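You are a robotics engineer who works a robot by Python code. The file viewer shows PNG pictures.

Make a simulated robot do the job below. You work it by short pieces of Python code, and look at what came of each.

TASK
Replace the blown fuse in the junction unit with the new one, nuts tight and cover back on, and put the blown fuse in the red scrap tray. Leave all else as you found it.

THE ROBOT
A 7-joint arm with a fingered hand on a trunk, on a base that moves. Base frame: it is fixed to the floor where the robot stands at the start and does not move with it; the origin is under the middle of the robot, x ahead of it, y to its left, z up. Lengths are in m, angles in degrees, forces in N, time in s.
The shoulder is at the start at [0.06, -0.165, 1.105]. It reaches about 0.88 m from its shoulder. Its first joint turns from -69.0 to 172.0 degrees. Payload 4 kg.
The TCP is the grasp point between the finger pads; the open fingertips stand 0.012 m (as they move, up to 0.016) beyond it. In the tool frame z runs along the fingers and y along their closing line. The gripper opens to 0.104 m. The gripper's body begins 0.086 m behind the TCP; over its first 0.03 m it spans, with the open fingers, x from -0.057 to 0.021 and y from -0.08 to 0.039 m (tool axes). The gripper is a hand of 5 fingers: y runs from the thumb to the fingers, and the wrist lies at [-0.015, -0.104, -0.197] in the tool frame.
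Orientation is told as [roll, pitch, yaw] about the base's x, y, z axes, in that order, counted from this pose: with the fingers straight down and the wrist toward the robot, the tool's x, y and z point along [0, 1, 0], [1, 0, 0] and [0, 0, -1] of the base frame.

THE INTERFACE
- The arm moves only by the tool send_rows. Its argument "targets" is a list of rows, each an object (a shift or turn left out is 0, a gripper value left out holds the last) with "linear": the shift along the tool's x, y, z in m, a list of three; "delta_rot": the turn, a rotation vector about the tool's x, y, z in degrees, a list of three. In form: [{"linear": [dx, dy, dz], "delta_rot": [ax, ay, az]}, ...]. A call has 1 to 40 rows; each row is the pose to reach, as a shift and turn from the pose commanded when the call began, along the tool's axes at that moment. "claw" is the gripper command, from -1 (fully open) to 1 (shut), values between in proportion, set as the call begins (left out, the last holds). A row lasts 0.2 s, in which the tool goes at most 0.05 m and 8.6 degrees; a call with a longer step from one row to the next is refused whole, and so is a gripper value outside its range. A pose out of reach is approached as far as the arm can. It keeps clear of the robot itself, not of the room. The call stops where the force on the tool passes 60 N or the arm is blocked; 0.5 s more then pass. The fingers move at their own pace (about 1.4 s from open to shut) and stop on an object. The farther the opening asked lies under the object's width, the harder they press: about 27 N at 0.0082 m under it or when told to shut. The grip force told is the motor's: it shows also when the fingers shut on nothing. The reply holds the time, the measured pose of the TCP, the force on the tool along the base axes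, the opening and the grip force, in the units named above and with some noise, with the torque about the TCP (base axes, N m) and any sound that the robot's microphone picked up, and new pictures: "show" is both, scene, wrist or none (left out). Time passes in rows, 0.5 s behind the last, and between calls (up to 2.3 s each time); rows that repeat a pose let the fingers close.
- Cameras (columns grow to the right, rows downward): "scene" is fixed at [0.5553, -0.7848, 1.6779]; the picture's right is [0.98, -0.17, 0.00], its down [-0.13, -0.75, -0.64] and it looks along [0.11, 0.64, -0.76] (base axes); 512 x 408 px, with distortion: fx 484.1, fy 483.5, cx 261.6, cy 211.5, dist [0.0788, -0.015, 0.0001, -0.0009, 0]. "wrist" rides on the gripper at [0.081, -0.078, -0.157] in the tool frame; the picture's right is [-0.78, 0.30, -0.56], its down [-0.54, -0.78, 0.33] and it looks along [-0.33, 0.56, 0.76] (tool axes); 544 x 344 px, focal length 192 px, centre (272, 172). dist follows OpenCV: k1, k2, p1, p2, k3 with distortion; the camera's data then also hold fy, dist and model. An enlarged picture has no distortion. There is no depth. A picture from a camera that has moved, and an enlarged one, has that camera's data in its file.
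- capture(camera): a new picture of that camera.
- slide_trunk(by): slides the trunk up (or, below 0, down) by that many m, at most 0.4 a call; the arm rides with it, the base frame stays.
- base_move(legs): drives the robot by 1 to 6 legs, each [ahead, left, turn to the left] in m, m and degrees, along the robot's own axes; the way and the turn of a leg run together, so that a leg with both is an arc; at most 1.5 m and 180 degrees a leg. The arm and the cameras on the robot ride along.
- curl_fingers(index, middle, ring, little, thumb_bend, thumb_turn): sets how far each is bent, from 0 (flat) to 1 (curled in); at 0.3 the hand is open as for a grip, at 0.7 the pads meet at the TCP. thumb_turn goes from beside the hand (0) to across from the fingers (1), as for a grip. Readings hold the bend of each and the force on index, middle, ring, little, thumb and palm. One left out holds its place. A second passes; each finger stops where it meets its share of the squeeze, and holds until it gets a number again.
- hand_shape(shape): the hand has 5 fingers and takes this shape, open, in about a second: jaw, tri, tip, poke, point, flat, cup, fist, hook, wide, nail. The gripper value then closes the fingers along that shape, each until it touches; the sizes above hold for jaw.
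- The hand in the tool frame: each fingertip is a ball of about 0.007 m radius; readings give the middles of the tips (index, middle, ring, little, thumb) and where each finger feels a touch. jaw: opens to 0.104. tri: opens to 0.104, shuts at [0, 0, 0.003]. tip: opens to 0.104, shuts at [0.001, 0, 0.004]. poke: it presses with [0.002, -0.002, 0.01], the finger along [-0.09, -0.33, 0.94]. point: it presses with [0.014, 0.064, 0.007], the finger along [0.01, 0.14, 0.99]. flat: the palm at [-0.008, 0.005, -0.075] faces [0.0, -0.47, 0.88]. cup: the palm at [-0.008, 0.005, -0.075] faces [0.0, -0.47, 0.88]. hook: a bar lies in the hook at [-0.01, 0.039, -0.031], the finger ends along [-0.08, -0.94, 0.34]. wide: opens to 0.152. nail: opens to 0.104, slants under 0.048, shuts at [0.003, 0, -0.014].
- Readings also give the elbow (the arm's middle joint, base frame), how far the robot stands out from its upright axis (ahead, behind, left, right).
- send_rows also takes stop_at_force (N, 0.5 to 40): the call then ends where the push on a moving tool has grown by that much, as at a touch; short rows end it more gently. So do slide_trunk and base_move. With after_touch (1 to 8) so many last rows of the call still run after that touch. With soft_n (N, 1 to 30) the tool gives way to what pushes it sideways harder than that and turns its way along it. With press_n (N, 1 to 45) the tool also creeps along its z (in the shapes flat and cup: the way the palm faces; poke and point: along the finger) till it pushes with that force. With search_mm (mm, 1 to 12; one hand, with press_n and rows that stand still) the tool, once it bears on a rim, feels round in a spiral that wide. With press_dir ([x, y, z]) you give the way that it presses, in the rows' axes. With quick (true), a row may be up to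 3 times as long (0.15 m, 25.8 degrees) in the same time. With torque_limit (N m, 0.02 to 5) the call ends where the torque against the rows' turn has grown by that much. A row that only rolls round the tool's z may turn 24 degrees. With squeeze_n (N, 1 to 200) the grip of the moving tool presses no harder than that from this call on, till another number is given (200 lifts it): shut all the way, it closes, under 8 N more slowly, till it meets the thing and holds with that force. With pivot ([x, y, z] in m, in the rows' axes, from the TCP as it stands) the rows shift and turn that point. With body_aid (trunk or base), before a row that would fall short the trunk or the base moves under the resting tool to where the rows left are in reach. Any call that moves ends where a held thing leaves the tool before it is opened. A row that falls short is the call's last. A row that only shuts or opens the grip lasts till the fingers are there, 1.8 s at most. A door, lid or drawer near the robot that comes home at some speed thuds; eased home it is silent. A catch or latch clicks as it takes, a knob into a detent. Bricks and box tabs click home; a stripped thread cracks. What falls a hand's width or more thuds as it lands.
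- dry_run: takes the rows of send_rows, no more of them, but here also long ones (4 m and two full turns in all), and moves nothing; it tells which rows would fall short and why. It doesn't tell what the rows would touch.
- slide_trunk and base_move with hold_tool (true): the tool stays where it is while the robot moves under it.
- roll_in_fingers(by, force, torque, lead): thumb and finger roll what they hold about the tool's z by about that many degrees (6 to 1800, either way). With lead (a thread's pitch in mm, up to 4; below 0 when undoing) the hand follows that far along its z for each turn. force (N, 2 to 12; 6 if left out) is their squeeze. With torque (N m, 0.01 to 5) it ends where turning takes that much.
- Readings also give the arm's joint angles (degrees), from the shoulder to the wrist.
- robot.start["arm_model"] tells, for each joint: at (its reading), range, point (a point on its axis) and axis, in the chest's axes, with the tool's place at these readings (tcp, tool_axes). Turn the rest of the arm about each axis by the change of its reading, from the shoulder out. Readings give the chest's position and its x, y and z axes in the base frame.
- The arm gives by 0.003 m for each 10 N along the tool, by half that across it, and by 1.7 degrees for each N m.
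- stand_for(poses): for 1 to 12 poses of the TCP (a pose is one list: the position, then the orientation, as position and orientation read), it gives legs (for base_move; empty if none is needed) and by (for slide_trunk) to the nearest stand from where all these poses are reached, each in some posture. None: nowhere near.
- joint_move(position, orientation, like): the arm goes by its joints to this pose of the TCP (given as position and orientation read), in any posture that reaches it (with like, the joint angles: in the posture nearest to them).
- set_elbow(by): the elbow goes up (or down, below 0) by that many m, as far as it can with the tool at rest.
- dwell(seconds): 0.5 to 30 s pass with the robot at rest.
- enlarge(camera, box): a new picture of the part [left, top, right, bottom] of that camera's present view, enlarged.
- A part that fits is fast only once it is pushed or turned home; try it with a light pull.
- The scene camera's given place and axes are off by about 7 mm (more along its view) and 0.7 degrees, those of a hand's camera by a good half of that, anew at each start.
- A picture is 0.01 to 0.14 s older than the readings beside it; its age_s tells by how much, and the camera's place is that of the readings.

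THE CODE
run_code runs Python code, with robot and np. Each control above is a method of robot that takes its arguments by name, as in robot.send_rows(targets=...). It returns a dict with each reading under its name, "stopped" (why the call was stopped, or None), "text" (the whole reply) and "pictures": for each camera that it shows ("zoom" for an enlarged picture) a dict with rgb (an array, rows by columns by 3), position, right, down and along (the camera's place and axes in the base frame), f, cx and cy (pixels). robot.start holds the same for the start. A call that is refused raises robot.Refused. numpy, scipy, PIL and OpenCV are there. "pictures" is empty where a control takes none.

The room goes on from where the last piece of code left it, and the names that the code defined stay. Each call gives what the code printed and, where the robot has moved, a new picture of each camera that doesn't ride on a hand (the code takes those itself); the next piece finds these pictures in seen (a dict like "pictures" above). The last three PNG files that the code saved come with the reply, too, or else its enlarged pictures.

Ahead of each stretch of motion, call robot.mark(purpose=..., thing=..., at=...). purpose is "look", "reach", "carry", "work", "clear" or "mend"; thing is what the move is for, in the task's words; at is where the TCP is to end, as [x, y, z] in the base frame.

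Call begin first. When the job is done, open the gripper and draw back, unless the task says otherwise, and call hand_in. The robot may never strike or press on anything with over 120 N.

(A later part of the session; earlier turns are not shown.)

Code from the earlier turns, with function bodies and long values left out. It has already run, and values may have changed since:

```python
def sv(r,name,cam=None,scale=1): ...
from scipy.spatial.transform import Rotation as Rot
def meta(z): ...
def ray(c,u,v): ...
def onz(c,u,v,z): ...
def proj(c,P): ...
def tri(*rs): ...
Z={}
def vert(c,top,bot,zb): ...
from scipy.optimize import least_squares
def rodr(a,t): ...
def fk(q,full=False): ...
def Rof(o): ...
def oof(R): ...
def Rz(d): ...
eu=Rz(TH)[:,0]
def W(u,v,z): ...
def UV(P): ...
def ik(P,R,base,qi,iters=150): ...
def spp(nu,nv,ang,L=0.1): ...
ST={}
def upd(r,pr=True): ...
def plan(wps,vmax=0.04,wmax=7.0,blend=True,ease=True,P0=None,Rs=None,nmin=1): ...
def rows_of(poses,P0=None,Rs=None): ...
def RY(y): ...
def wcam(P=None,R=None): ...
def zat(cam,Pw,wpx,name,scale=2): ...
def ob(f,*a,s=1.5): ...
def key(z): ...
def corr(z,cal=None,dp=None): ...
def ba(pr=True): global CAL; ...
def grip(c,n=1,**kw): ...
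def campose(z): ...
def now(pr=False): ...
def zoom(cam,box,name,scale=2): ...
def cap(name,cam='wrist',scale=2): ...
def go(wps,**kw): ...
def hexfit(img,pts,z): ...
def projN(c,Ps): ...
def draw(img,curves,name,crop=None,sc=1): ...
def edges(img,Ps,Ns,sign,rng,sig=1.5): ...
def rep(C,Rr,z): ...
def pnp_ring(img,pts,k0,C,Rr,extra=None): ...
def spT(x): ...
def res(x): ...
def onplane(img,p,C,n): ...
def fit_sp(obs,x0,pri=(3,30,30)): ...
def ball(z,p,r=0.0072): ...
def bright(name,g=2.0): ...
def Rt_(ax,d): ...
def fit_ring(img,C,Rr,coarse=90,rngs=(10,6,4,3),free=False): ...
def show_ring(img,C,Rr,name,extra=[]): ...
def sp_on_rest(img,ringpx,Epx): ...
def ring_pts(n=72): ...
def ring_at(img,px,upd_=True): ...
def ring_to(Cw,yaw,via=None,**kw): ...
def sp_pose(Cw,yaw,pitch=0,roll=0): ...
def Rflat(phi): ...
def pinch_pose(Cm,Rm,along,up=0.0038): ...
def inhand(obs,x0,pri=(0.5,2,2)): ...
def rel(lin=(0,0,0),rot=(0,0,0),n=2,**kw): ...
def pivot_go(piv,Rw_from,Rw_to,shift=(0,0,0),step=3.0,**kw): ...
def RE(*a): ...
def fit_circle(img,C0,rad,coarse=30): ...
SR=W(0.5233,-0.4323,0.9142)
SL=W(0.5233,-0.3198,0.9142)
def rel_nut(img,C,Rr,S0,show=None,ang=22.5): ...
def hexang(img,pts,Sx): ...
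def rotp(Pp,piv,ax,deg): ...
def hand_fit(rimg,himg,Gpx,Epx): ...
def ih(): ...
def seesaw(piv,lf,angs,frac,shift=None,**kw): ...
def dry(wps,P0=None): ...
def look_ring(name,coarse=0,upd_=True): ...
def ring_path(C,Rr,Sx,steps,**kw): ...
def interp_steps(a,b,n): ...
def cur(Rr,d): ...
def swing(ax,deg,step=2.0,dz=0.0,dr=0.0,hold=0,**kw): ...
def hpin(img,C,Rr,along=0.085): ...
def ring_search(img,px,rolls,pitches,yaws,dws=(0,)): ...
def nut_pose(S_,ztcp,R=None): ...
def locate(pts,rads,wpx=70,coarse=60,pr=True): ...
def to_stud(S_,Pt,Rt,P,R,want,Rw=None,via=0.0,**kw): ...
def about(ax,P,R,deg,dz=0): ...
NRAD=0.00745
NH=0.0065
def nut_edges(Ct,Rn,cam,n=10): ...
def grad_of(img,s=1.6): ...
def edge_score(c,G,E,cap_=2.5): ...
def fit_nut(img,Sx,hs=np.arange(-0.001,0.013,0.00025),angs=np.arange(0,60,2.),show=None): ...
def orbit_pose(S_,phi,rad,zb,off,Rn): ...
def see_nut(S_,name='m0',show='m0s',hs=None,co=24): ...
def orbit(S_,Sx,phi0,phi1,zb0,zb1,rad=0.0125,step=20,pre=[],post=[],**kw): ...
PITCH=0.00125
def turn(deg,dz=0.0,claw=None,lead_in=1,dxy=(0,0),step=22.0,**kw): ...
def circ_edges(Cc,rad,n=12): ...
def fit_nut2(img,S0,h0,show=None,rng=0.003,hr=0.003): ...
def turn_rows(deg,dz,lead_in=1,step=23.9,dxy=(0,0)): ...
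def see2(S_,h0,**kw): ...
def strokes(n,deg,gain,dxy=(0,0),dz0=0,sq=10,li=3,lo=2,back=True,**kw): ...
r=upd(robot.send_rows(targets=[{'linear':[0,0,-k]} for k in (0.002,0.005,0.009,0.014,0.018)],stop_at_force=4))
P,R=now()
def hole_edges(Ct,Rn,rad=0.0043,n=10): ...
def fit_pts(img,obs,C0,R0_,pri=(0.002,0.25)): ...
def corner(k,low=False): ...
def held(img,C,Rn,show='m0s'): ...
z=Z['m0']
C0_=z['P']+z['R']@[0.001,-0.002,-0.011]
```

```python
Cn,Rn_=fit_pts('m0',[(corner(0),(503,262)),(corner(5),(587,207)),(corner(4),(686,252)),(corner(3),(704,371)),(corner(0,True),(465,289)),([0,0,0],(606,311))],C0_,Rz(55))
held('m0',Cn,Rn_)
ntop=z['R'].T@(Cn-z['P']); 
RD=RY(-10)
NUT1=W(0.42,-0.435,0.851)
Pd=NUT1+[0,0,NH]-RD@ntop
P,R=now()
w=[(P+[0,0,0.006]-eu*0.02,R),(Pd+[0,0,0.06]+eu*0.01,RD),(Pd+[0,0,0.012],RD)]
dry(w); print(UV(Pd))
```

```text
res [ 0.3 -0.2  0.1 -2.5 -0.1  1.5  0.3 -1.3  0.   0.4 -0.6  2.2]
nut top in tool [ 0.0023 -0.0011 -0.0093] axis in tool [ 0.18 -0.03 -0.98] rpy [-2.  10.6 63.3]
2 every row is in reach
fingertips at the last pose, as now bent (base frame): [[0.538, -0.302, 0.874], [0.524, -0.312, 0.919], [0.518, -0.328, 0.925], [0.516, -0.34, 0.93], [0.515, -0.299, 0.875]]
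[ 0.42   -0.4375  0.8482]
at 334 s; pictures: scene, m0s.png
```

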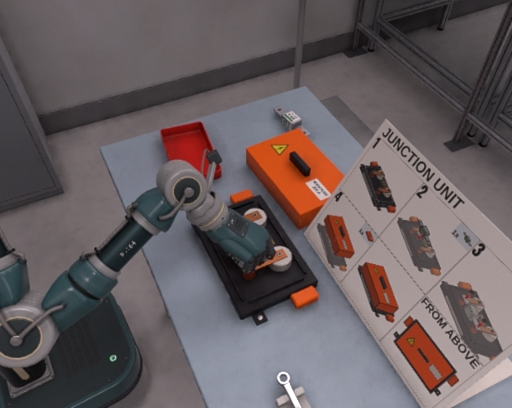

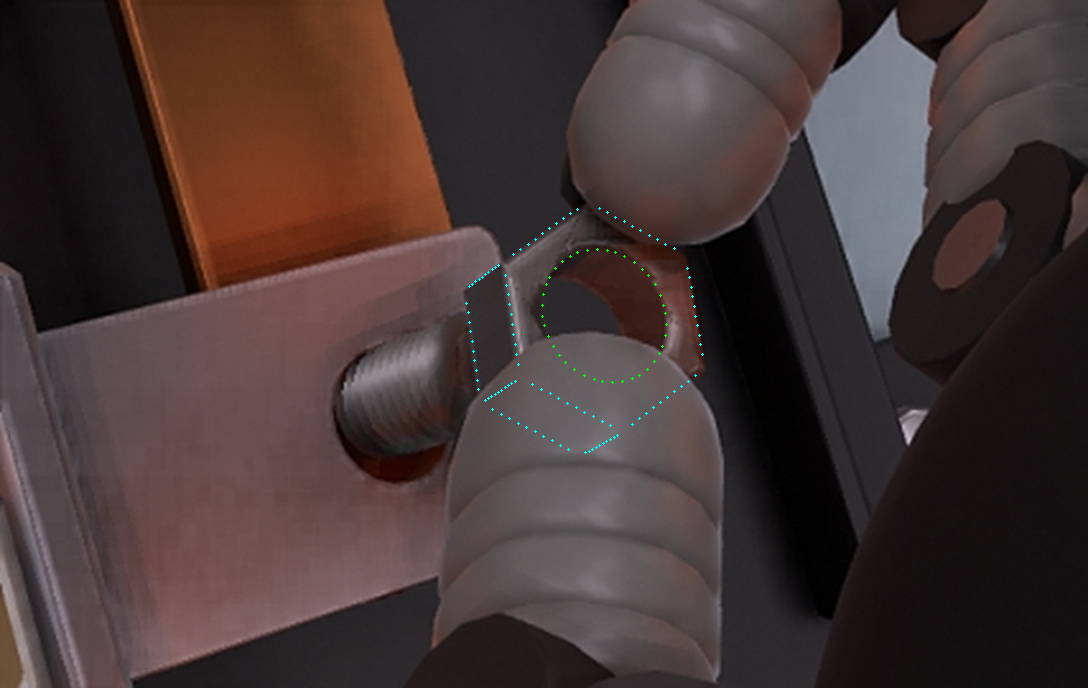

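```python
RD=RY(-10)@Rt_('y',6)
print((RD@(z['R'].T@Rn_[:,2])).round(2))
if np.linalg.norm((RD@(z['R'].T@Rn_[:,2]))[:2])>0.15: RD=RY(-10)@Rt_('y',-6); print((RD@(z['R'].T@Rn_[:,2])).round(2))
Pd=NUT1+[0,0,NH]-RD@ntop
w=[(P+[0,0,0.006]-eu*0.025,R),(Pd+[0,0,0.06]+eu*0.005,RD),(Pd+[0,0,0.007],RD)]
robot.mark(purpose='carry',thing='right nut, to the table',at=[float(x) for x in Pd])
r=go(w,vmax=0.028,wmax=6); print(r['finger forces'],r['joint angles'],r['elbow'])
r=go([(Pd-[0,0,0.003],RD)],vmax=0.002,ease=False,stop_at_force=2)
robot.mark(purpose='clear',thing='right nut',at=[float(x) for x in Pd+[0,0,0.03]])
r=upd(robot.send_rows(targets=[{'linear':[0,0,-0.0001*k]} for k in (1,2,3)],claw=0.55))
zat('wrist',NUT1+[0,0,0.003],70,'m0')
```

```text
[-0.02  0.08  1.  ]
t 337.0 P [0.5289, -0.3035, 0.8561] uv [ 0.4225 -0.4397  0.8561] o [5.9, 0.1, -9.9] F [-0.6, -0.2, -0.4] T [0.02, 0.0, -0.01] w 0.0079 ff 6.6 stop None
    ['touch: [[-0.0002, 0.0052, -0.0077], -, -, -, [-0.0004, -0.0082, -0.009]]', "joints allow a turn about the tool's z of: [240.0, -210.0]"]
    err mm [ 2.8 -2.4  1.1] q [-32.4, 30.7, 33.5, 124.2, 32.1, -67.5, 26.2]
    settled err mm [ 1.5 -1.3  0.3] [ 0.1   0.11 -0.11]
[5.4, 0.0, 0.0, 0.1, 5.4, 0.0] [-32.4, 30.7, 33.5, 124.2, 32.1, -67.5, 26.2] [0.1091, -0.3789, 0.9931]
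t 338.9 P [0.5265, -0.3012, 0.8464] uv [ 0.4208 -0.4369  0.8464] o [6.0, -0.4, -9.8] F [-0.9, 0.1, 1.6] T [0.07, -0.02, 0.02] w 0.0079 ff 7.0 stop stopped in row 6: the force on the tool changed by as much as was asked; the commanded pose now lies on the row's line, as far along as the tool got
    ['touch: [[-0.0002, 0.0054, -0.0078], -, -, -, [0.0, -0.0084, -0.0073]]', "joints allow a turn about the tool's z of: [240.0, -210.0]", "stopped in row 6: the force on the tool changed by as much as was asked; the commanded pose now lies on the row's line, as far along as the tool got"]
    err mm [ 0.4 -0.1  1.4] q [-32.7, 29.6, 32.7, 123.5, 30.9, -65.7, 25.8]
    settled err mm [ 0.6 -1.2  1.7] [-0.03 -0.37 -0.12]
t 340.7 P [0.5266, -0.3017, 0.8466] uv [ 0.4208 -0.4374  0.8466] o [6.0, -0.4, -9.8] F [0.0, -0.4, 0.2] T [0.03, 0.01, 0.01] w 0.0231 ff 0.0 stop None
    ["joints allow a turn about the tool's z of: [240.0, -210.0]"]
at 341 s; pictures: scene, m0.png
```

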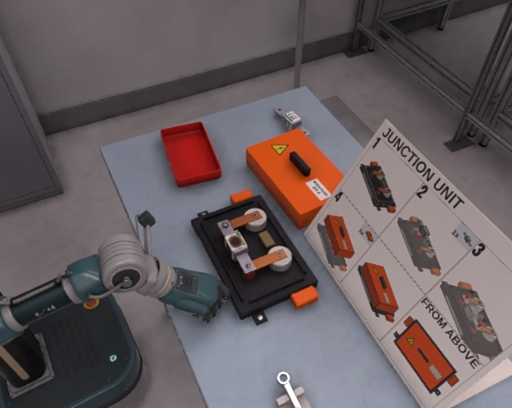

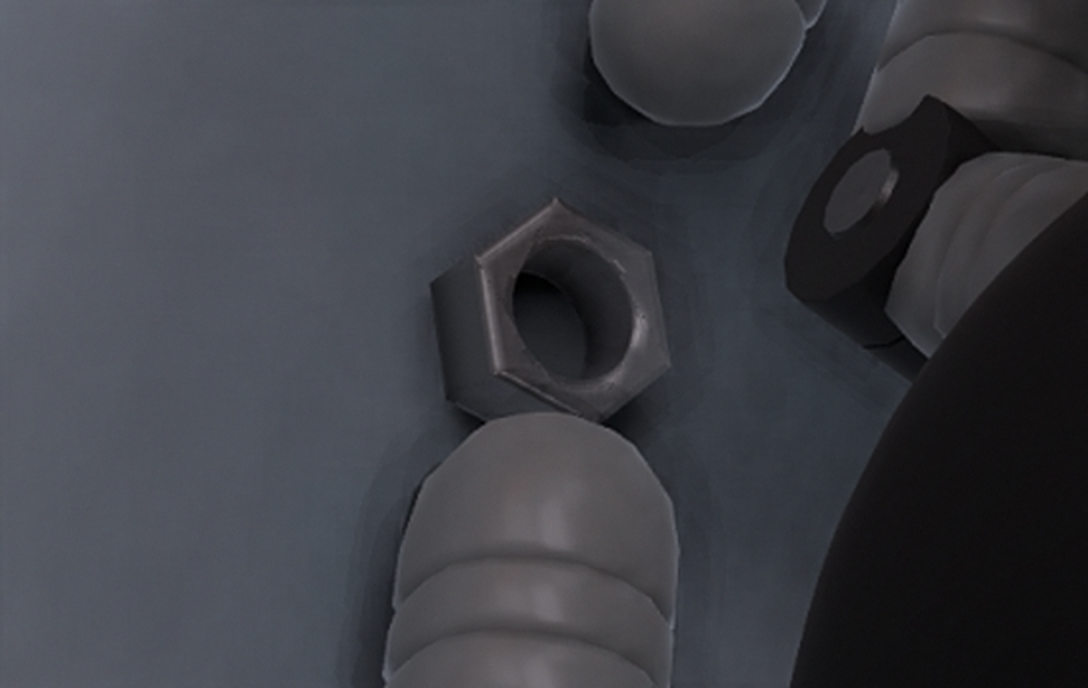

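```python
z=Z['m0']; c=corr(z)
C0_=onz(c,575,310,0.8575)
best=None
for a0 in (50,80,110):
    pass
Rg=Rz(80)
Cn,Rn_=fit_pts('m0',[(corner(0),(478,261)),(corner(5),(557,199)),(corner(4),(651,251)),(corner(3),(670,366)),(corner(1),(496,374)),(corner(0,True),(431,286)),(corner(1,True),(448,401))],C0_,Rg,pri=(0.002,0.1))
print(UV(Cn)); held('m0',Cn,Rn_); NUT1=Cn.copy(); NUT1A=Rot.from_matrix(Rn_).as_euler('xyz',degrees=True)[2]
o,d_=ray(c,860,192); ot=z['R'].T@(o-z['P']); dt=z['R'].T@d_
for xx in (0,-0.002,-0.004): print('middle DIP',(ot+dt*(xx-ot[0])/dt[0]).round(4))
print(ST['r']['fingertips'])
zat('scene',z['P'],90,'s0')
```

```text
res [-0.2 -1.2 -0.4 -0.  -0.1  0.7  0.7 -0.2  0.1  1.1 -0.2 -0.1  0.  -0.3]
[ 0.4194 -0.437   0.856 ]
nut top in tool [ 0.0018 -0.0016 -0.009 ] axis in tool [ 0.1  0.  -1. ] rpy [-0.2 -0.4 80.4]
middle DIP [ 0.      0.0015 -0.0338]
middle DIP [-0.002   0.0035 -0.0308]
middle DIP [-0.004   0.0056 -0.0277]
[[0.0029, 0.0199, -0.0139], [-0.009, -0.0038, -0.0465], [-0.0251, -0.0073, -0.0552], [-0.0366, -0.0078, -0.0623], [0.0024, -0.0182, -0.0152]]
at 341 s; pictures: m0s.png, s0.png
```

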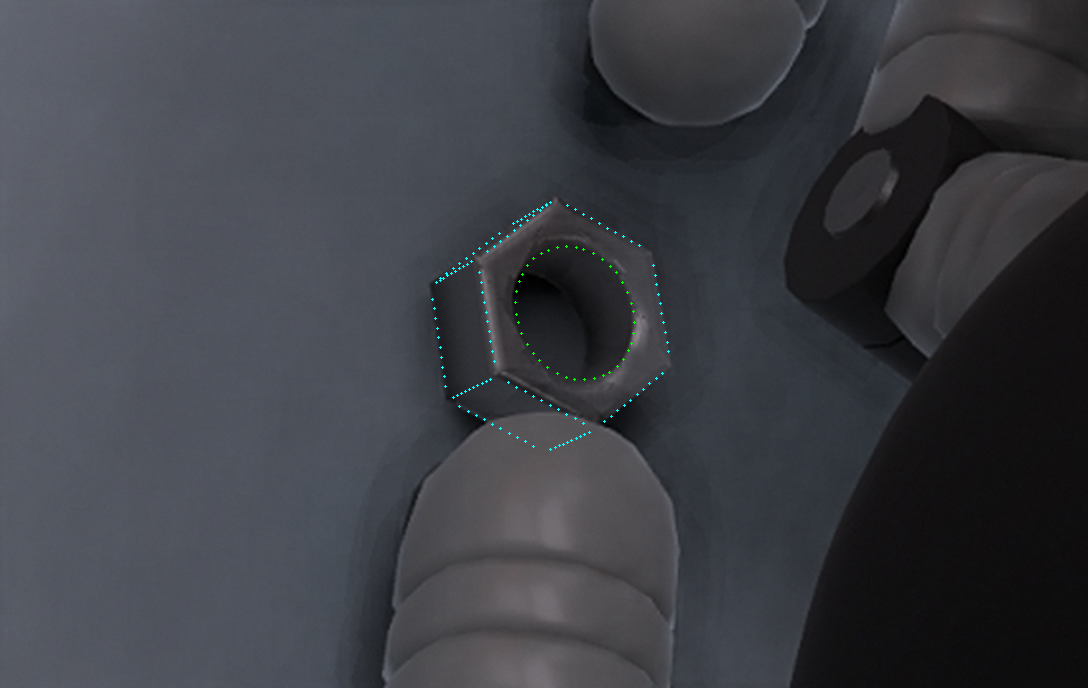

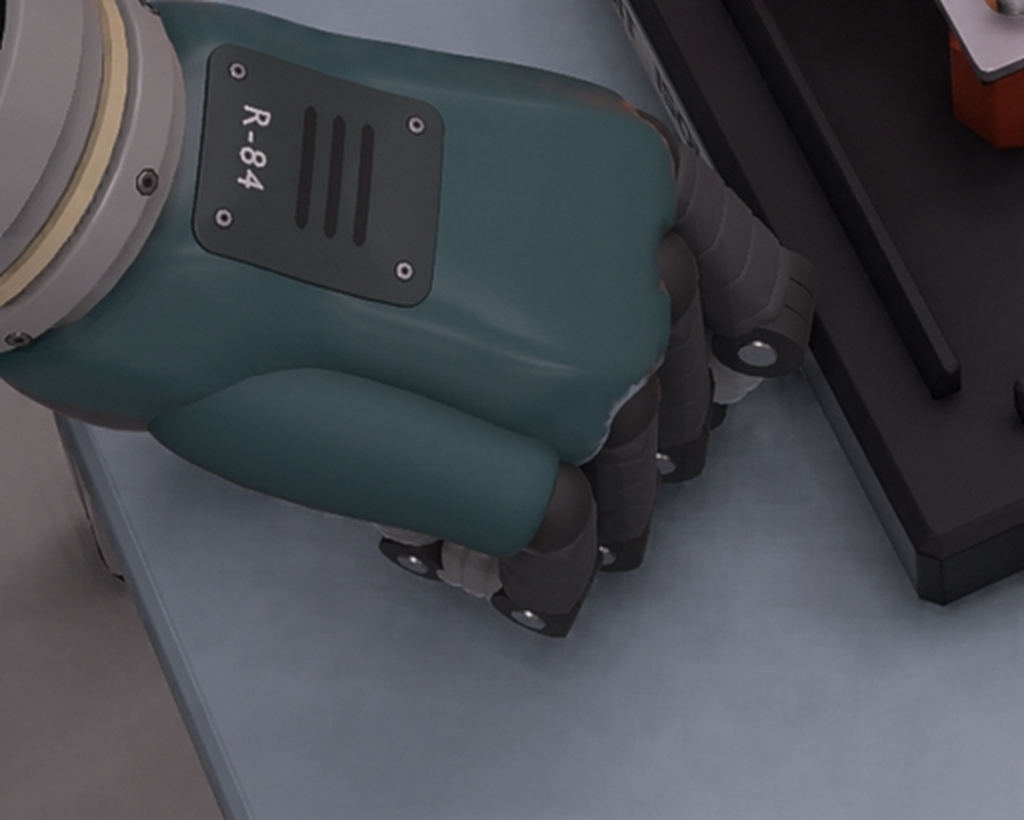

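```python
P,R=now(); RS=RY(-32)
w=[(P+[0,0,0.03],R),(W(0.46,-0.37,0.935),RY(-20)),nut_pose(SL,0.928,RS),nut_pose(SL,0.911,RS)]
dry(w)
robot.mark(purpose='reach',thing='left nut',at=[float(x) for x in nut_pose(SL,0.896,RS)[0]])
r=go(w,vmax=0.03,wmax=7,claw=0.6); print(r['joint angles'],r['elbow'])
Sx,an,h,nt=see2(SL,0.0002,rng=0.004,hr=0.001)
```

```text
2 every row is in reach
fingertips at the last pose, as now bent (base frame): [[0.608, -0.169, 0.923], [0.582, -0.167, 0.957], [0.571, -0.179, 0.966], [0.565, -0.188, 0.973], [0.575, -0.15, 0.925]]
t 343.6 P [0.5898, -0.1597, 0.9114] uv [ 0.5213 -0.3188  0.9114] o [-0.2, 0.1, -31.8] F [-0.3, 1.1, -0.4] T [0.01, 0.01, -0.02] w 0.0208 ff 0.0 stop None
    ["joints allow a turn about the tool's z of: [10.0, -260.0]"]
    err mm [-1.2  2.8  0.4] q [5.8, 29.8, -4.4, 124.6, -1.2, -107.8, 58.4]
    settled err mm [-0.5  1.   0.4] [-0.05  0.08  0.04]
[5.8, 29.8, -4.4, 124.6, -1.2, -107.8, 58.4] [0.2823, -0.2991, 0.9482]
nut corners 47.4 risen 0.40 mm (scores 22.5 26.2) axis [ 0.524  -0.3205  0.9142] nut top in tool [0.0021 0.0015 0.0025]
at 344 s; pictures: scene, m0.png, m0s.png
```

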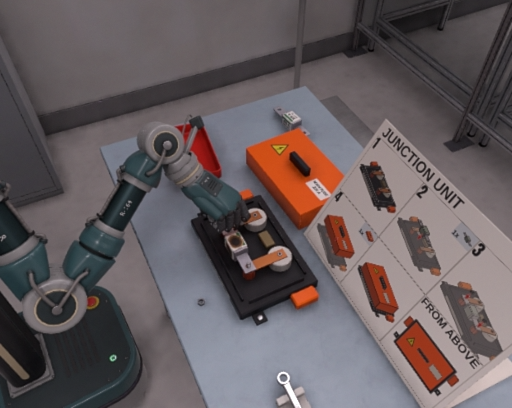

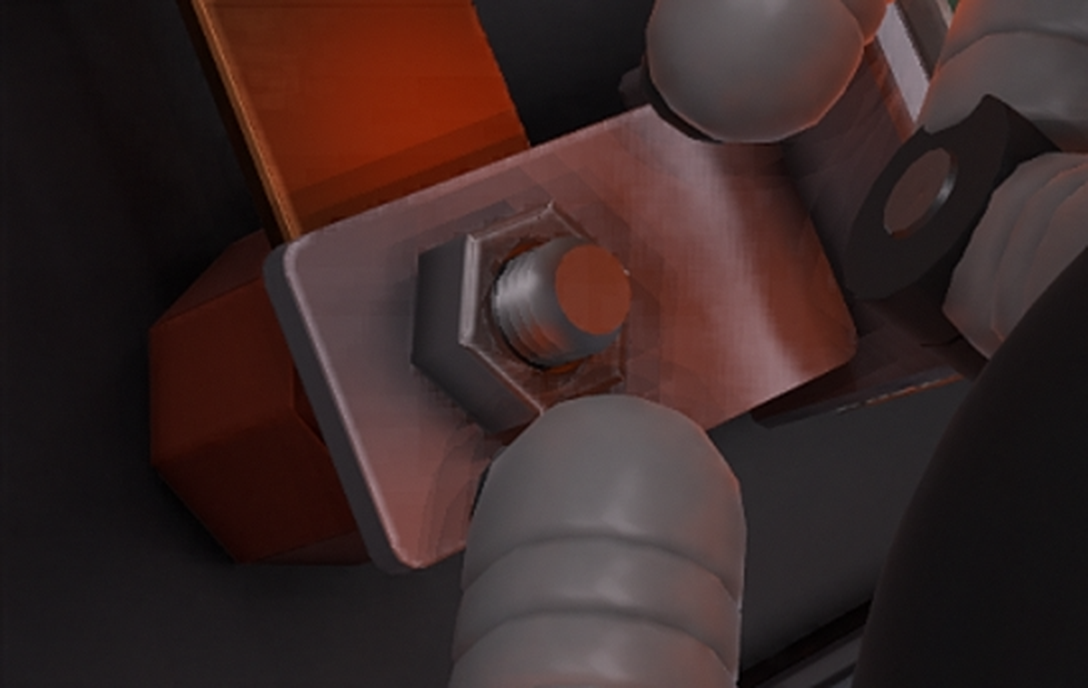

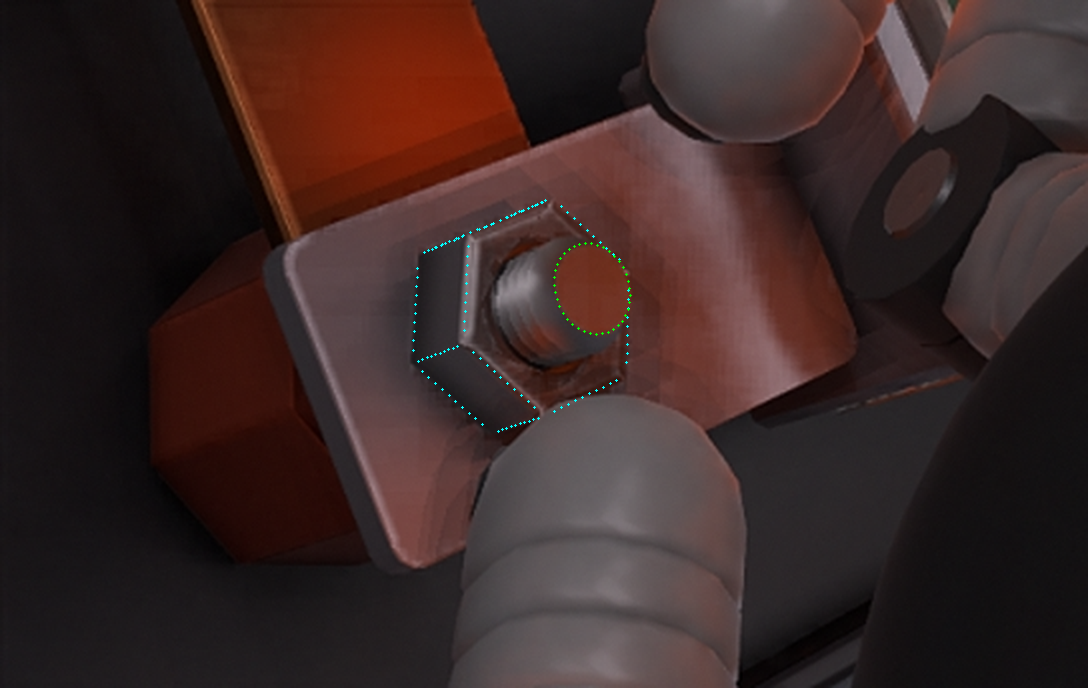

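```python
want=np.array([0.0028,-0.0005,-0.0132]); dl=nt-want
rows=[{'linear':[float(dl[0]*min(1,2*k)),float(dl[1]*min(1,2*k)),float(dl[2]*k)]} for k in (0.25,0.55,0.8,0.93,1.0)]
r=upd(robot.send_rows(targets=rows,stop_at_force=2.5))
robot.mark(purpose='work',thing='left nut, unscrew',at=[float(x) for x in ST['P']+[0,0,0.005]])
r=strokes(6,88,82,li=2,lo=1)
Sx,an,h,nt=see2(SL,0.0018,hr=0.002); print(r['joint angles'],r['elbow'])
```

```text
t 344.9 P [0.5927, -0.1618, 0.8948] uv [ 0.5235 -0.3216  0.8948] o [-0.2, 0.1, -31.9] F [0.1, 0.3, 0.1] T [-0.05, -0.04, -0.02] w 0.0208 ff 0.0 stop None
    ["joints allow a turn about the tool's z of: [80.0, -260.0]"]
t346.8 yaw 56 z 0.8974 F [0.9, 0.1, 0.7] Tz 0.00 w 0.0091 ff 7.6 7.4  
t348.6 yaw -32 z 0.8961 F [0.3, -0.3, 0.4] Tz 0.02 w 0.0202 ff 0.1 0.0  
t350.5 yaw 56 z 0.8975 F [2.0, 0.4, 0.6] Tz 0.01 w 0.0084 ff 8.9 7.9  
t352.2 yaw -32 z 0.8967 F [0.4, 0.4, -0.2] Tz 0.03 w 0.0196 ff 0.1 0.1  
t354.1 yaw 56 z 0.8963 F [3.3, 0.2, -0.5] Tz 0.00 w 0.0081 ff 7.9 6.2  
t355.8 yaw -32 z 0.8955 F [0.7, 0.2, 0.2] Tz 0.03 w 0.0196 ff 1.7 0.0  
t357.7 yaw 56 z 0.8984 F [2.2, -1.2, 2.1] Tz -0.04 w 0.0090 ff 7.6 8.3  
t359.5 yaw -32 z 0.8970 F [0.2, -0.3, 0.0] Tz 0.00 w 0.0197 ff 0.0 0.0  
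t361.4 yaw 56 z 0.8966 F [0.2, -0.8, 0.0] Tz -0.03 w 0.0083 ff 7.4 7.6  
t363.1 yaw -32 z 0.8971 F [-0.2, -0.2, -0.5] Tz 0.00 w 0.0202 ff 0.0 0.0  
t365.0 yaw 56 z 0.8975 F [2.6, -0.2, -0.3] Tz -0.02 w 0.0076 ff 8.5 7.5  
t366.7 yaw -32 z 0.8952 F [-0.3, 0.5, 0.8] Tz 0.01 w 0.0208 ff 0.0 0.0  
nut corners 24.7 risen 1.40 mm (scores 23.2 19.2) axis [ 0.5228 -0.3196  0.9142] nut top in tool [ 0.0031  0.0003 -0.0136]
[5.9, 40.4, -12.2, 123.6, 6.7, -104.4, 71.3] [0.2956, -0.3472, 0.9839]
at 367 s; pictures: scene, m0.png, m0s.png
```

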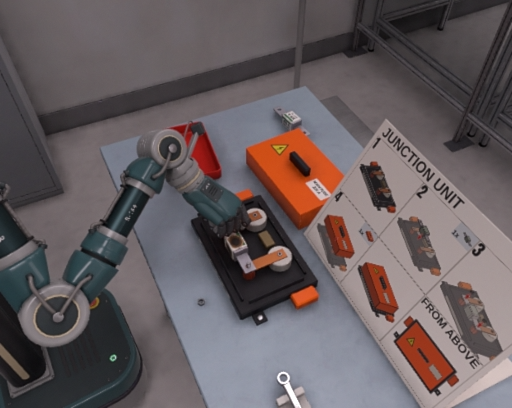

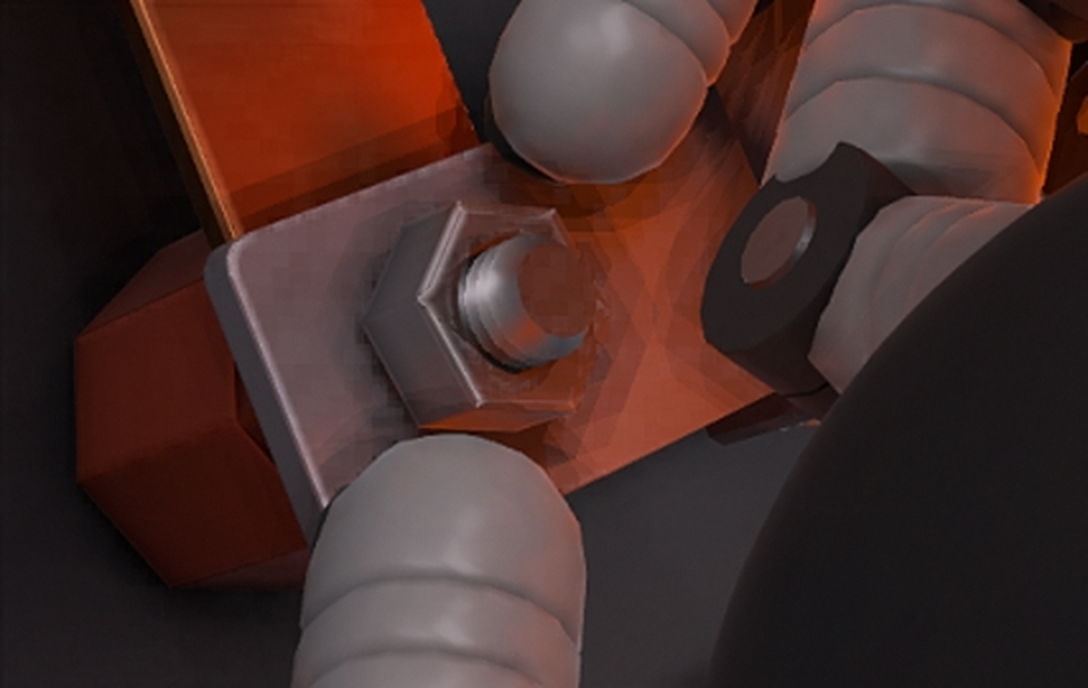

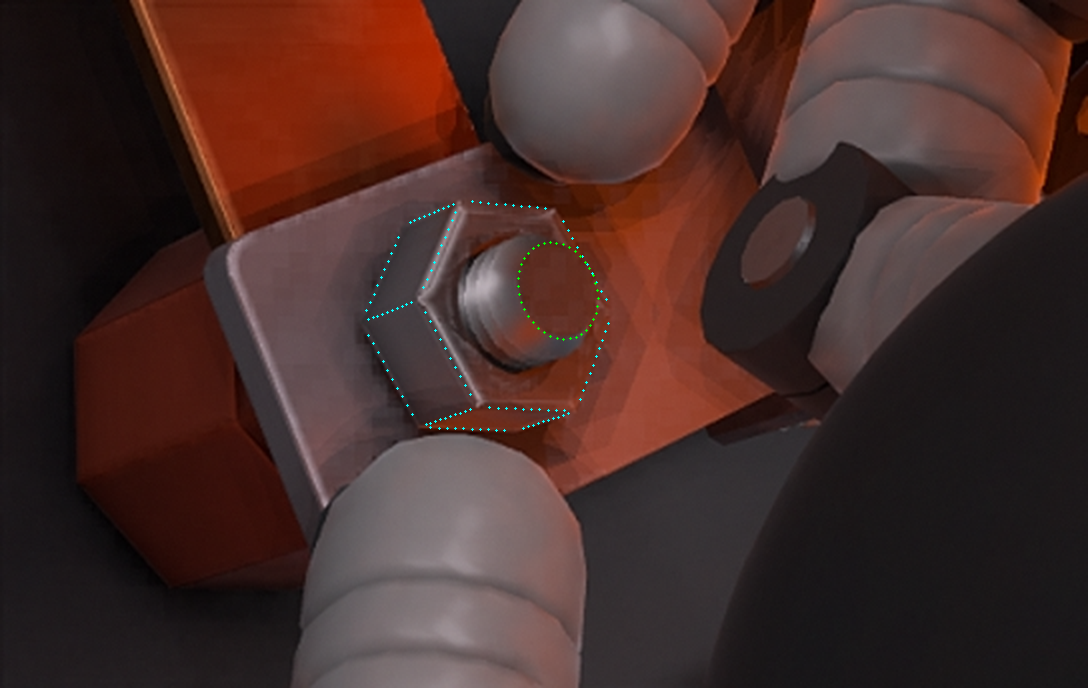

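```python
def turn_rows(deg,dz,lead_in=1,step=23.9,dxy=(0,0)):
    n=max(2,int(np.ceil(abs(deg)/step))); w=np.ones(n)
    e=np.clip((abs(deg)/step-(n-2))/2/0.98,0.6,1); w[0]=w[-1]=e; s=np.cumsum(w)/w.sum()
    rows=[{'linear':[0,0,-0.00001*(i+1)],'delta_rot':[0,0,-np.sign(deg)*0.2*(i+1)]} for i in range(lead_in)]
    return rows+[{'linear':[float(dxy[0]*k),float(dxy[1]*k),float(-dz*k)],'delta_rot':[0,0,float(-deg*k)]} for k in s]
print([round(x['delta_rot'][2],1) for x in turn_rows(66,0,2)],[round(x['delta_rot'][2],1) for x in turn_rows(77,0,2)])
r=turn(77,0.0005,claw=1,lead_in=2,step=23.9,squeeze_n=10); r=turn(-66,0,claw=0.62,lead_in=1,step=23.9)
r=strokes(11,66,60,li=2,lo=1)
Sx,an,h,nt=see2(SL,0.004,hr=0.002); print(r['joint angles'],r['elbow'])
```

```text
[np.float64(-0.2), np.float64(-0.4), -21.2, -44.8, -66.0] [np.float64(-0.2), np.float64(-0.4), -14.8, -38.5, -62.2, -77.0]
t368.4 yaw 45 z 0.8971 F [3.0, -0.7, -0.9] Tz -0.02 w 0.0081 ff 7.5 6.3  
t369.7 yaw -21 z 0.8963 F [-0.2, -0.7, -0.1] Tz 0.00 w 0.0195 ff 0.0 0.0  
t371.2 yaw 45 z 0.8978 F [1.3, 1.2, 0.0] Tz 0.00 w 0.0083 ff 8.0 5.5  
t372.5 yaw -21 z 0.8975 F [0.0, -0.5, 0.0] Tz 0.01 w 0.0209 ff 0.1 0.0  
t374.0 yaw 45 z 0.8979 F [2.7, -1.6, -0.7] Tz -0.03 w 0.0087 ff 7.9 6.8  
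t375.3 yaw -21 z 0.8975 F [-0.2, -0.2, 0.9] Tz 0.05 w 0.0186 ff 0.1 0.0  
t376.9 yaw 45 z 0.8988 F [2.8, 0.8, 0.9] Tz -0.02 w 0.0090 ff 8.0 6.4  
t378.2 yaw -21 z 0.8973 F [-1.0, 0.0, 0.4] Tz -0.01 w 0.0205 ff 0.0 0.0  
t379.7 yaw 45 z 0.8981 F [4.1, -0.7, 0.2] Tz -0.03 w 0.0083 ff 8.5 5.8  
t381.7 yaw -21 z 0.8981 F [0.6, -0.1, 0.1] Tz -0.02 w 0.0203 ff 0.1 0.0  
t383.3 yaw 45 z 0.8971 F [4.6, -1.5, 0.4] Tz 0.00 w 0.0080 ff 10.8 7.0  
t385.4 yaw -21 z 0.8984 F [0.3, 0.2, -0.1] Tz 0.01 w 0.0215 ff 0.1 0.0  
t387.0 yaw 45 z 0.8995 F [4.7, -2.1, 0.8] Tz 0.01 w 0.0089 ff 7.7 7.2  
t388.4 yaw -20 z 0.8979 F [0.4, -0.2, 0.0] Tz 0.01 w 0.0206 ff 0.0 0.0  
t389.9 yaw 46 z 0.8989 F [3.3, -1.1, 0.3] Tz 0.01 w 0.0090 ff 8.2 7.4  
t391.3 yaw -21 z 0.8980 F [0.8, 0.5, -0.8] Tz 0.02 w 0.0199 ff 0.0 0.0  
t392.9 yaw 46 z 0.8996 F [3.0, 0.4, 0.4] Tz -0.02 w 0.0082 ff 8.2 6.2  
t394.2 yaw -21 z 0.8987 F [0.0, 0.1, -0.4] Tz 0.01 w 0.0204 ff 0.0 0.0  
t395.7 yaw 45 z 0.8982 F [3.7, -0.6, -0.7] Tz -0.02 w 0.0079 ff 10.7 6.1  
t397.8 yaw -21 z 0.8995 F [0.3, 0.2, -0.2] Tz -0.02 w 0.0214 ff 0.0 0.1  
t399.4 yaw 45 z 0.8994 F [2.6, 1.6, 0.4] Tz -0.03 w 0.0084 ff 8.5 6.1  
t400.7 yaw -21 z 0.8999 F [-1.6, -0.5, 0.3] Tz 0.01 w 0.0208 ff 0.0 0.0  
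t402.4 yaw 46 z 0.9000 F [3.4, -1.2, -0.5] Tz -0.01 w 0.0078 ff 8.2 7.3  
t403.7 yaw -21 z 0.9008 F [-1.0, -1.0, 0.7] Tz 0.00 w 0.0197 ff 0.0 0.1  
nut corners 11.4 risen 3.20 mm (scores 22.2 22.3) axis [ 0.5244 -0.3198  0.9142] nut top in tool [ 0.0029  0.     -0.0118]
[3.9, 49.0, -13.5, 125.0, 15.2, -95.1, 69.2] [0.2977, -0.3832, 1.0177]
at 404 s; pictures: scene, m0.png, m0s.png
```

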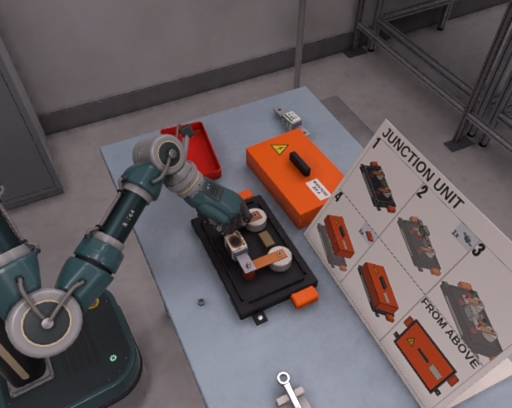

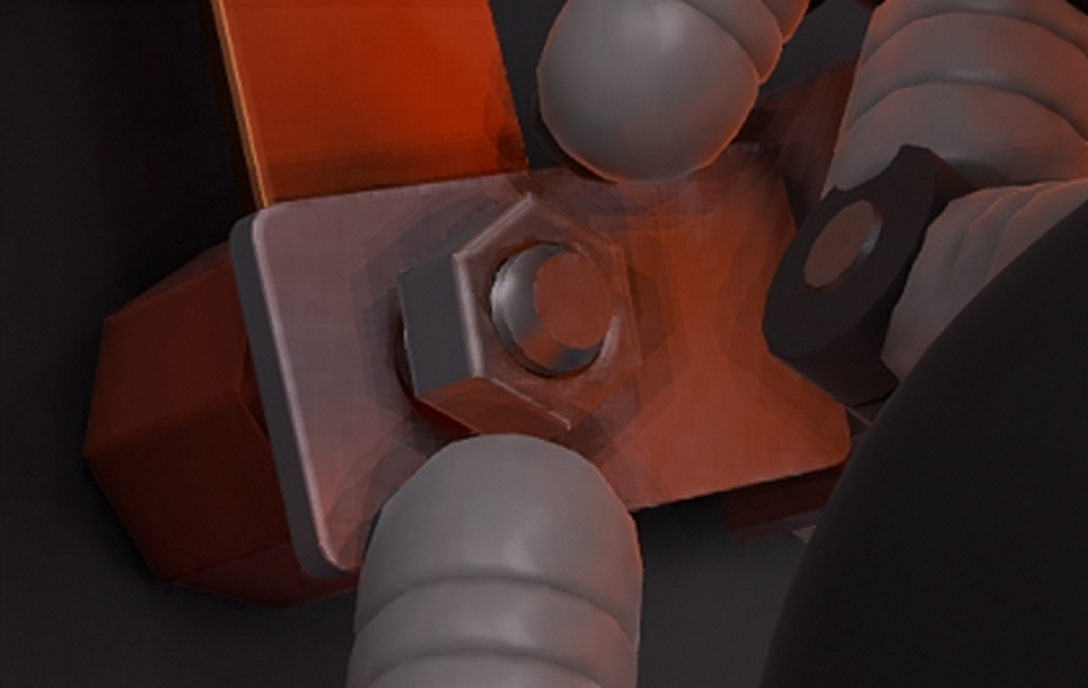

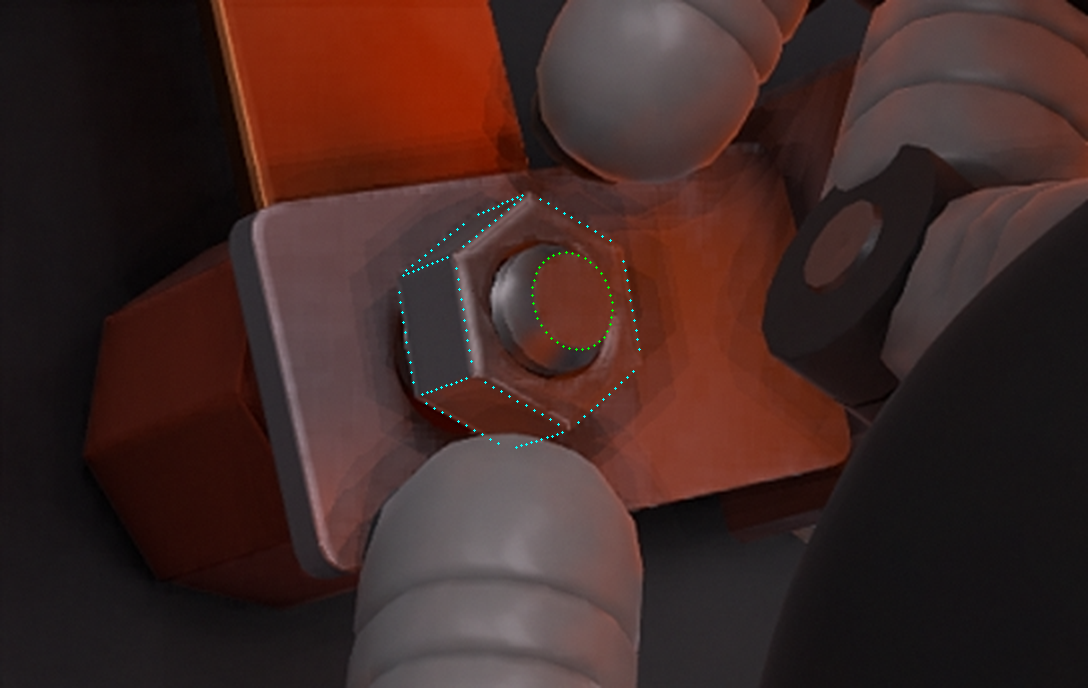

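```python
PITCH=0.001
r=strokes(10,66,60,li=2,lo=1,dz0=-0.0008)
Sx,an,h,nt=see2(SL,0.005,hr=0.002); print(r['joint angles'],r['elbow'])
```

```text
t405.3 yaw 45 z 0.8994 F [2.1, -1.5, 1.3] Tz -0.02 w 0.0081 ff 8.3 8.3  
t406.7 yaw -21 z 0.8973 F [-0.3, 0.4, 1.4] Tz 0.00 w 0.0200 ff 0.0 0.0  
t408.2 yaw 45 z 0.8969 F [2.9, -3.0, 1.0] Tz 0.00 w 0.0079 ff 9.2 7.4  
t409.6 yaw -20 z 0.8981 F [-0.3, -0.5, -0.6] Tz -0.02 w 0.0194 ff 0.0 0.0  
t411.1 yaw 45 z 0.9001 F [2.3, -0.3, -0.1] Tz -0.07 w 0.0086 ff 8.0 7.6  
t412.5 yaw -21 z 0.8985 F [0.3, -0.1, -0.2] Tz 0.01 w 0.0191 ff 0.0 0.0  
t414.1 yaw 46 z 0.9000 F [2.8, -0.2, 1.1] Tz -0.02 w 0.0077 ff 8.6 7.2  
t415.4 yaw -21 z 0.9002 F [-0.5, -0.5, -0.5] Tz -0.04 w 0.0201 ff 0.0 0.0  
t417.0 yaw 45 z 0.9005 F [2.7, 0.4, 0.1] Tz 0.00 w 0.0080 ff 8.9 6.5  
t418.4 yaw -21 z 0.9003 F [0.1, 0.4, -0.3] Tz -0.02 w 0.0192 ff 0.0 0.1  
t419.9 yaw 45 z 0.8995 F [3.1, -0.4, 0.8] Tz -0.06 w 0.0080 ff 8.6 7.4  
t421.3 yaw -21 z 0.8997 F [-0.3, -0.1, -0.2] Tz 0.02 w 0.0192 ff 0.0 0.0  
t422.8 yaw 45 z 0.9006 F [3.7, 1.6, -0.5] Tz -0.03 w 0.0078 ff 8.6 5.8  
t424.1 yaw -21 z 0.9002 F [-0.5, -0.5, 0.6] Tz 0.01 w 0.0203 ff 0.1 0.0  
t425.7 yaw 45 z 0.8994 F [3.5, -0.5, 0.4] Tz -0.01 w 0.0081 ff 8.6 6.1  
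t427.0 yaw -21 z 0.8991 F [-1.2, 0.7, 0.2] Tz 0.01 w 0.0202 ff 0.0 0.1  
t428.6 yaw 45 z 0.9000 F [3.7, -3.0, 0.5] Tz 0.01 w 0.0081 ff 9.9 8.1  
t430.7 yaw -21 z 0.9011 F [0.5, 0.1, -0.3] Tz 0.01 w 0.0197 ff 0.0 0.0  
t432.2 yaw 45 z 0.9008 F [1.0, 0.8, -0.1] Tz -0.02 w 0.0071 ff 8.3 7.4  
t433.6 yaw -21 z 0.9007 F [0.4, 0.2, 0.2] Tz 0.00 w 0.0209 ff 0.0 0.0  
nut corners 14.0 risen 4.80 mm (scores 24.5 32.9) axis [ 0.523  -0.3204  0.9142] nut top in tool [ 0.0037 -0.0004 -0.0123]
[4.5, 50.6, -14.5, 125.3, 16.3, -95.1, 70.5] [0.3014, -0.39, 1.0245]
at 434 s; pictures: scene, m0.png, m0s.png
```

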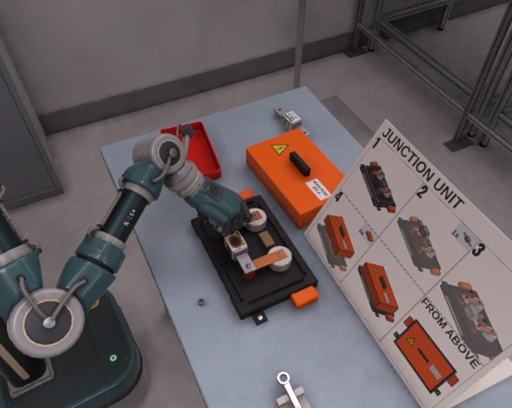

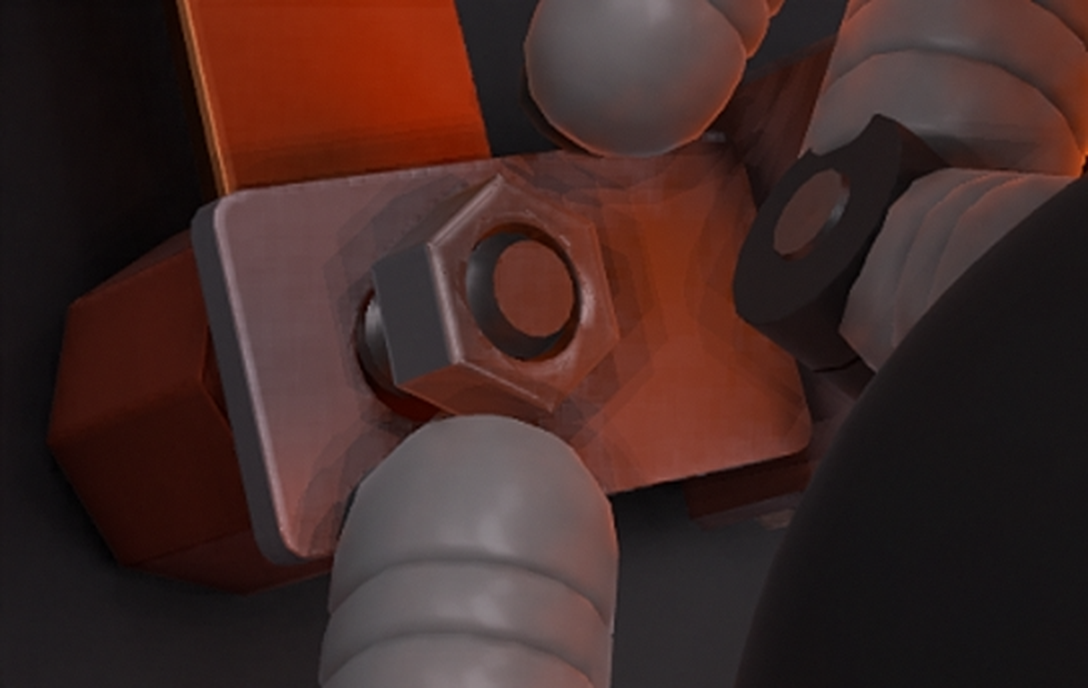

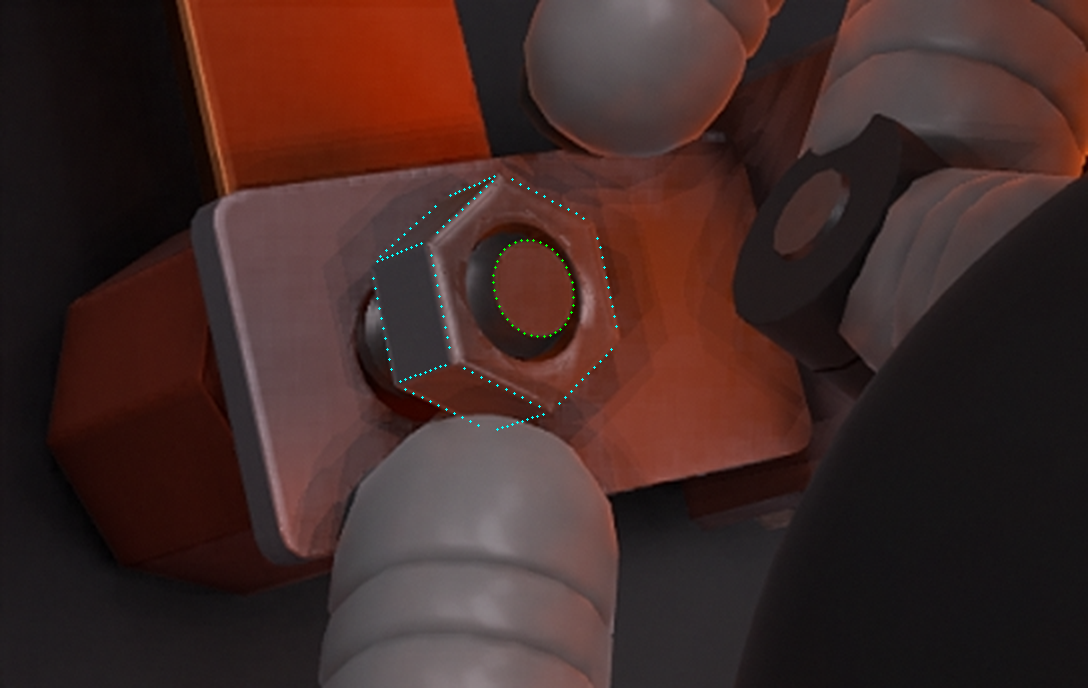

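```python
r=strokes(3,66,40,li=2,lo=1,back=False,dxy=(0.0005,0.0003),sq=8)
robot.mark(purpose='carry',thing='left nut, off its stud',at=[float(x) for x in ST['P']+[0,0,0.018]])
r=upd(robot.send_rows(targets=[{'linear':[0,0,-k]} for k in (0.0015,0.004,0.008,0.013,0.018)],stop_at_force=3.5)); print(r['finger forces'],r['fingertips'][0],r['fingertips'][4])
P,R=now(); zat('wrist',P+R@[0.003,0,-0.004],70,'m0')
```

```text
t435.1 yaw 45 z 0.9013 F [3.7, 0.3, -0.7] Tz -0.01 w 0.0085 ff 8.9 4.3  
t436.9 yaw -21 z 0.9008 F [0.3, -0.1, 0.0] Tz -0.02 w 0.0210 ff 0.0 0.0  
t438.7 yaw 45 z 0.9008 F [2.0, 1.2, 0.6] Tz 0.01 w 0.0081 ff 7.2 5.7  
t440.0 yaw -21 z 0.9003 F [0.4, -1.2, 0.3] Tz 0.05 w 0.0209 ff 0.0 0.0  
t441.6 yaw 45 z 0.9018 F [0.9, -0.2, 0.0] Tz 0.00 w 0.0083 ff 6.8 6.0  
t 443.1 P [0.5931, -0.1623, 0.9195] uv [ 0.5237 -0.3222  0.9195] o [0.0, 0.1, 45.2] F [0.4, 0.2, 0.8] T [-0.01, 0.01, -0.02] w 0.0079 ff 7.6 stop None
    ['touch: [[0.001, 0.005, -0.0076], -, -, -, [0.0009, -0.0082, -0.0074]]', "joints allow a turn about the tool's z of: [90.0, -180.0]"]
[5.6, 0.1, 0.0, 0.0, 5.8, 0.0] [0.0034, 0.0098, -0.0139] [0.0028, -0.0133, -0.0147]
at 443 s; pictures: scene, m0.png
```

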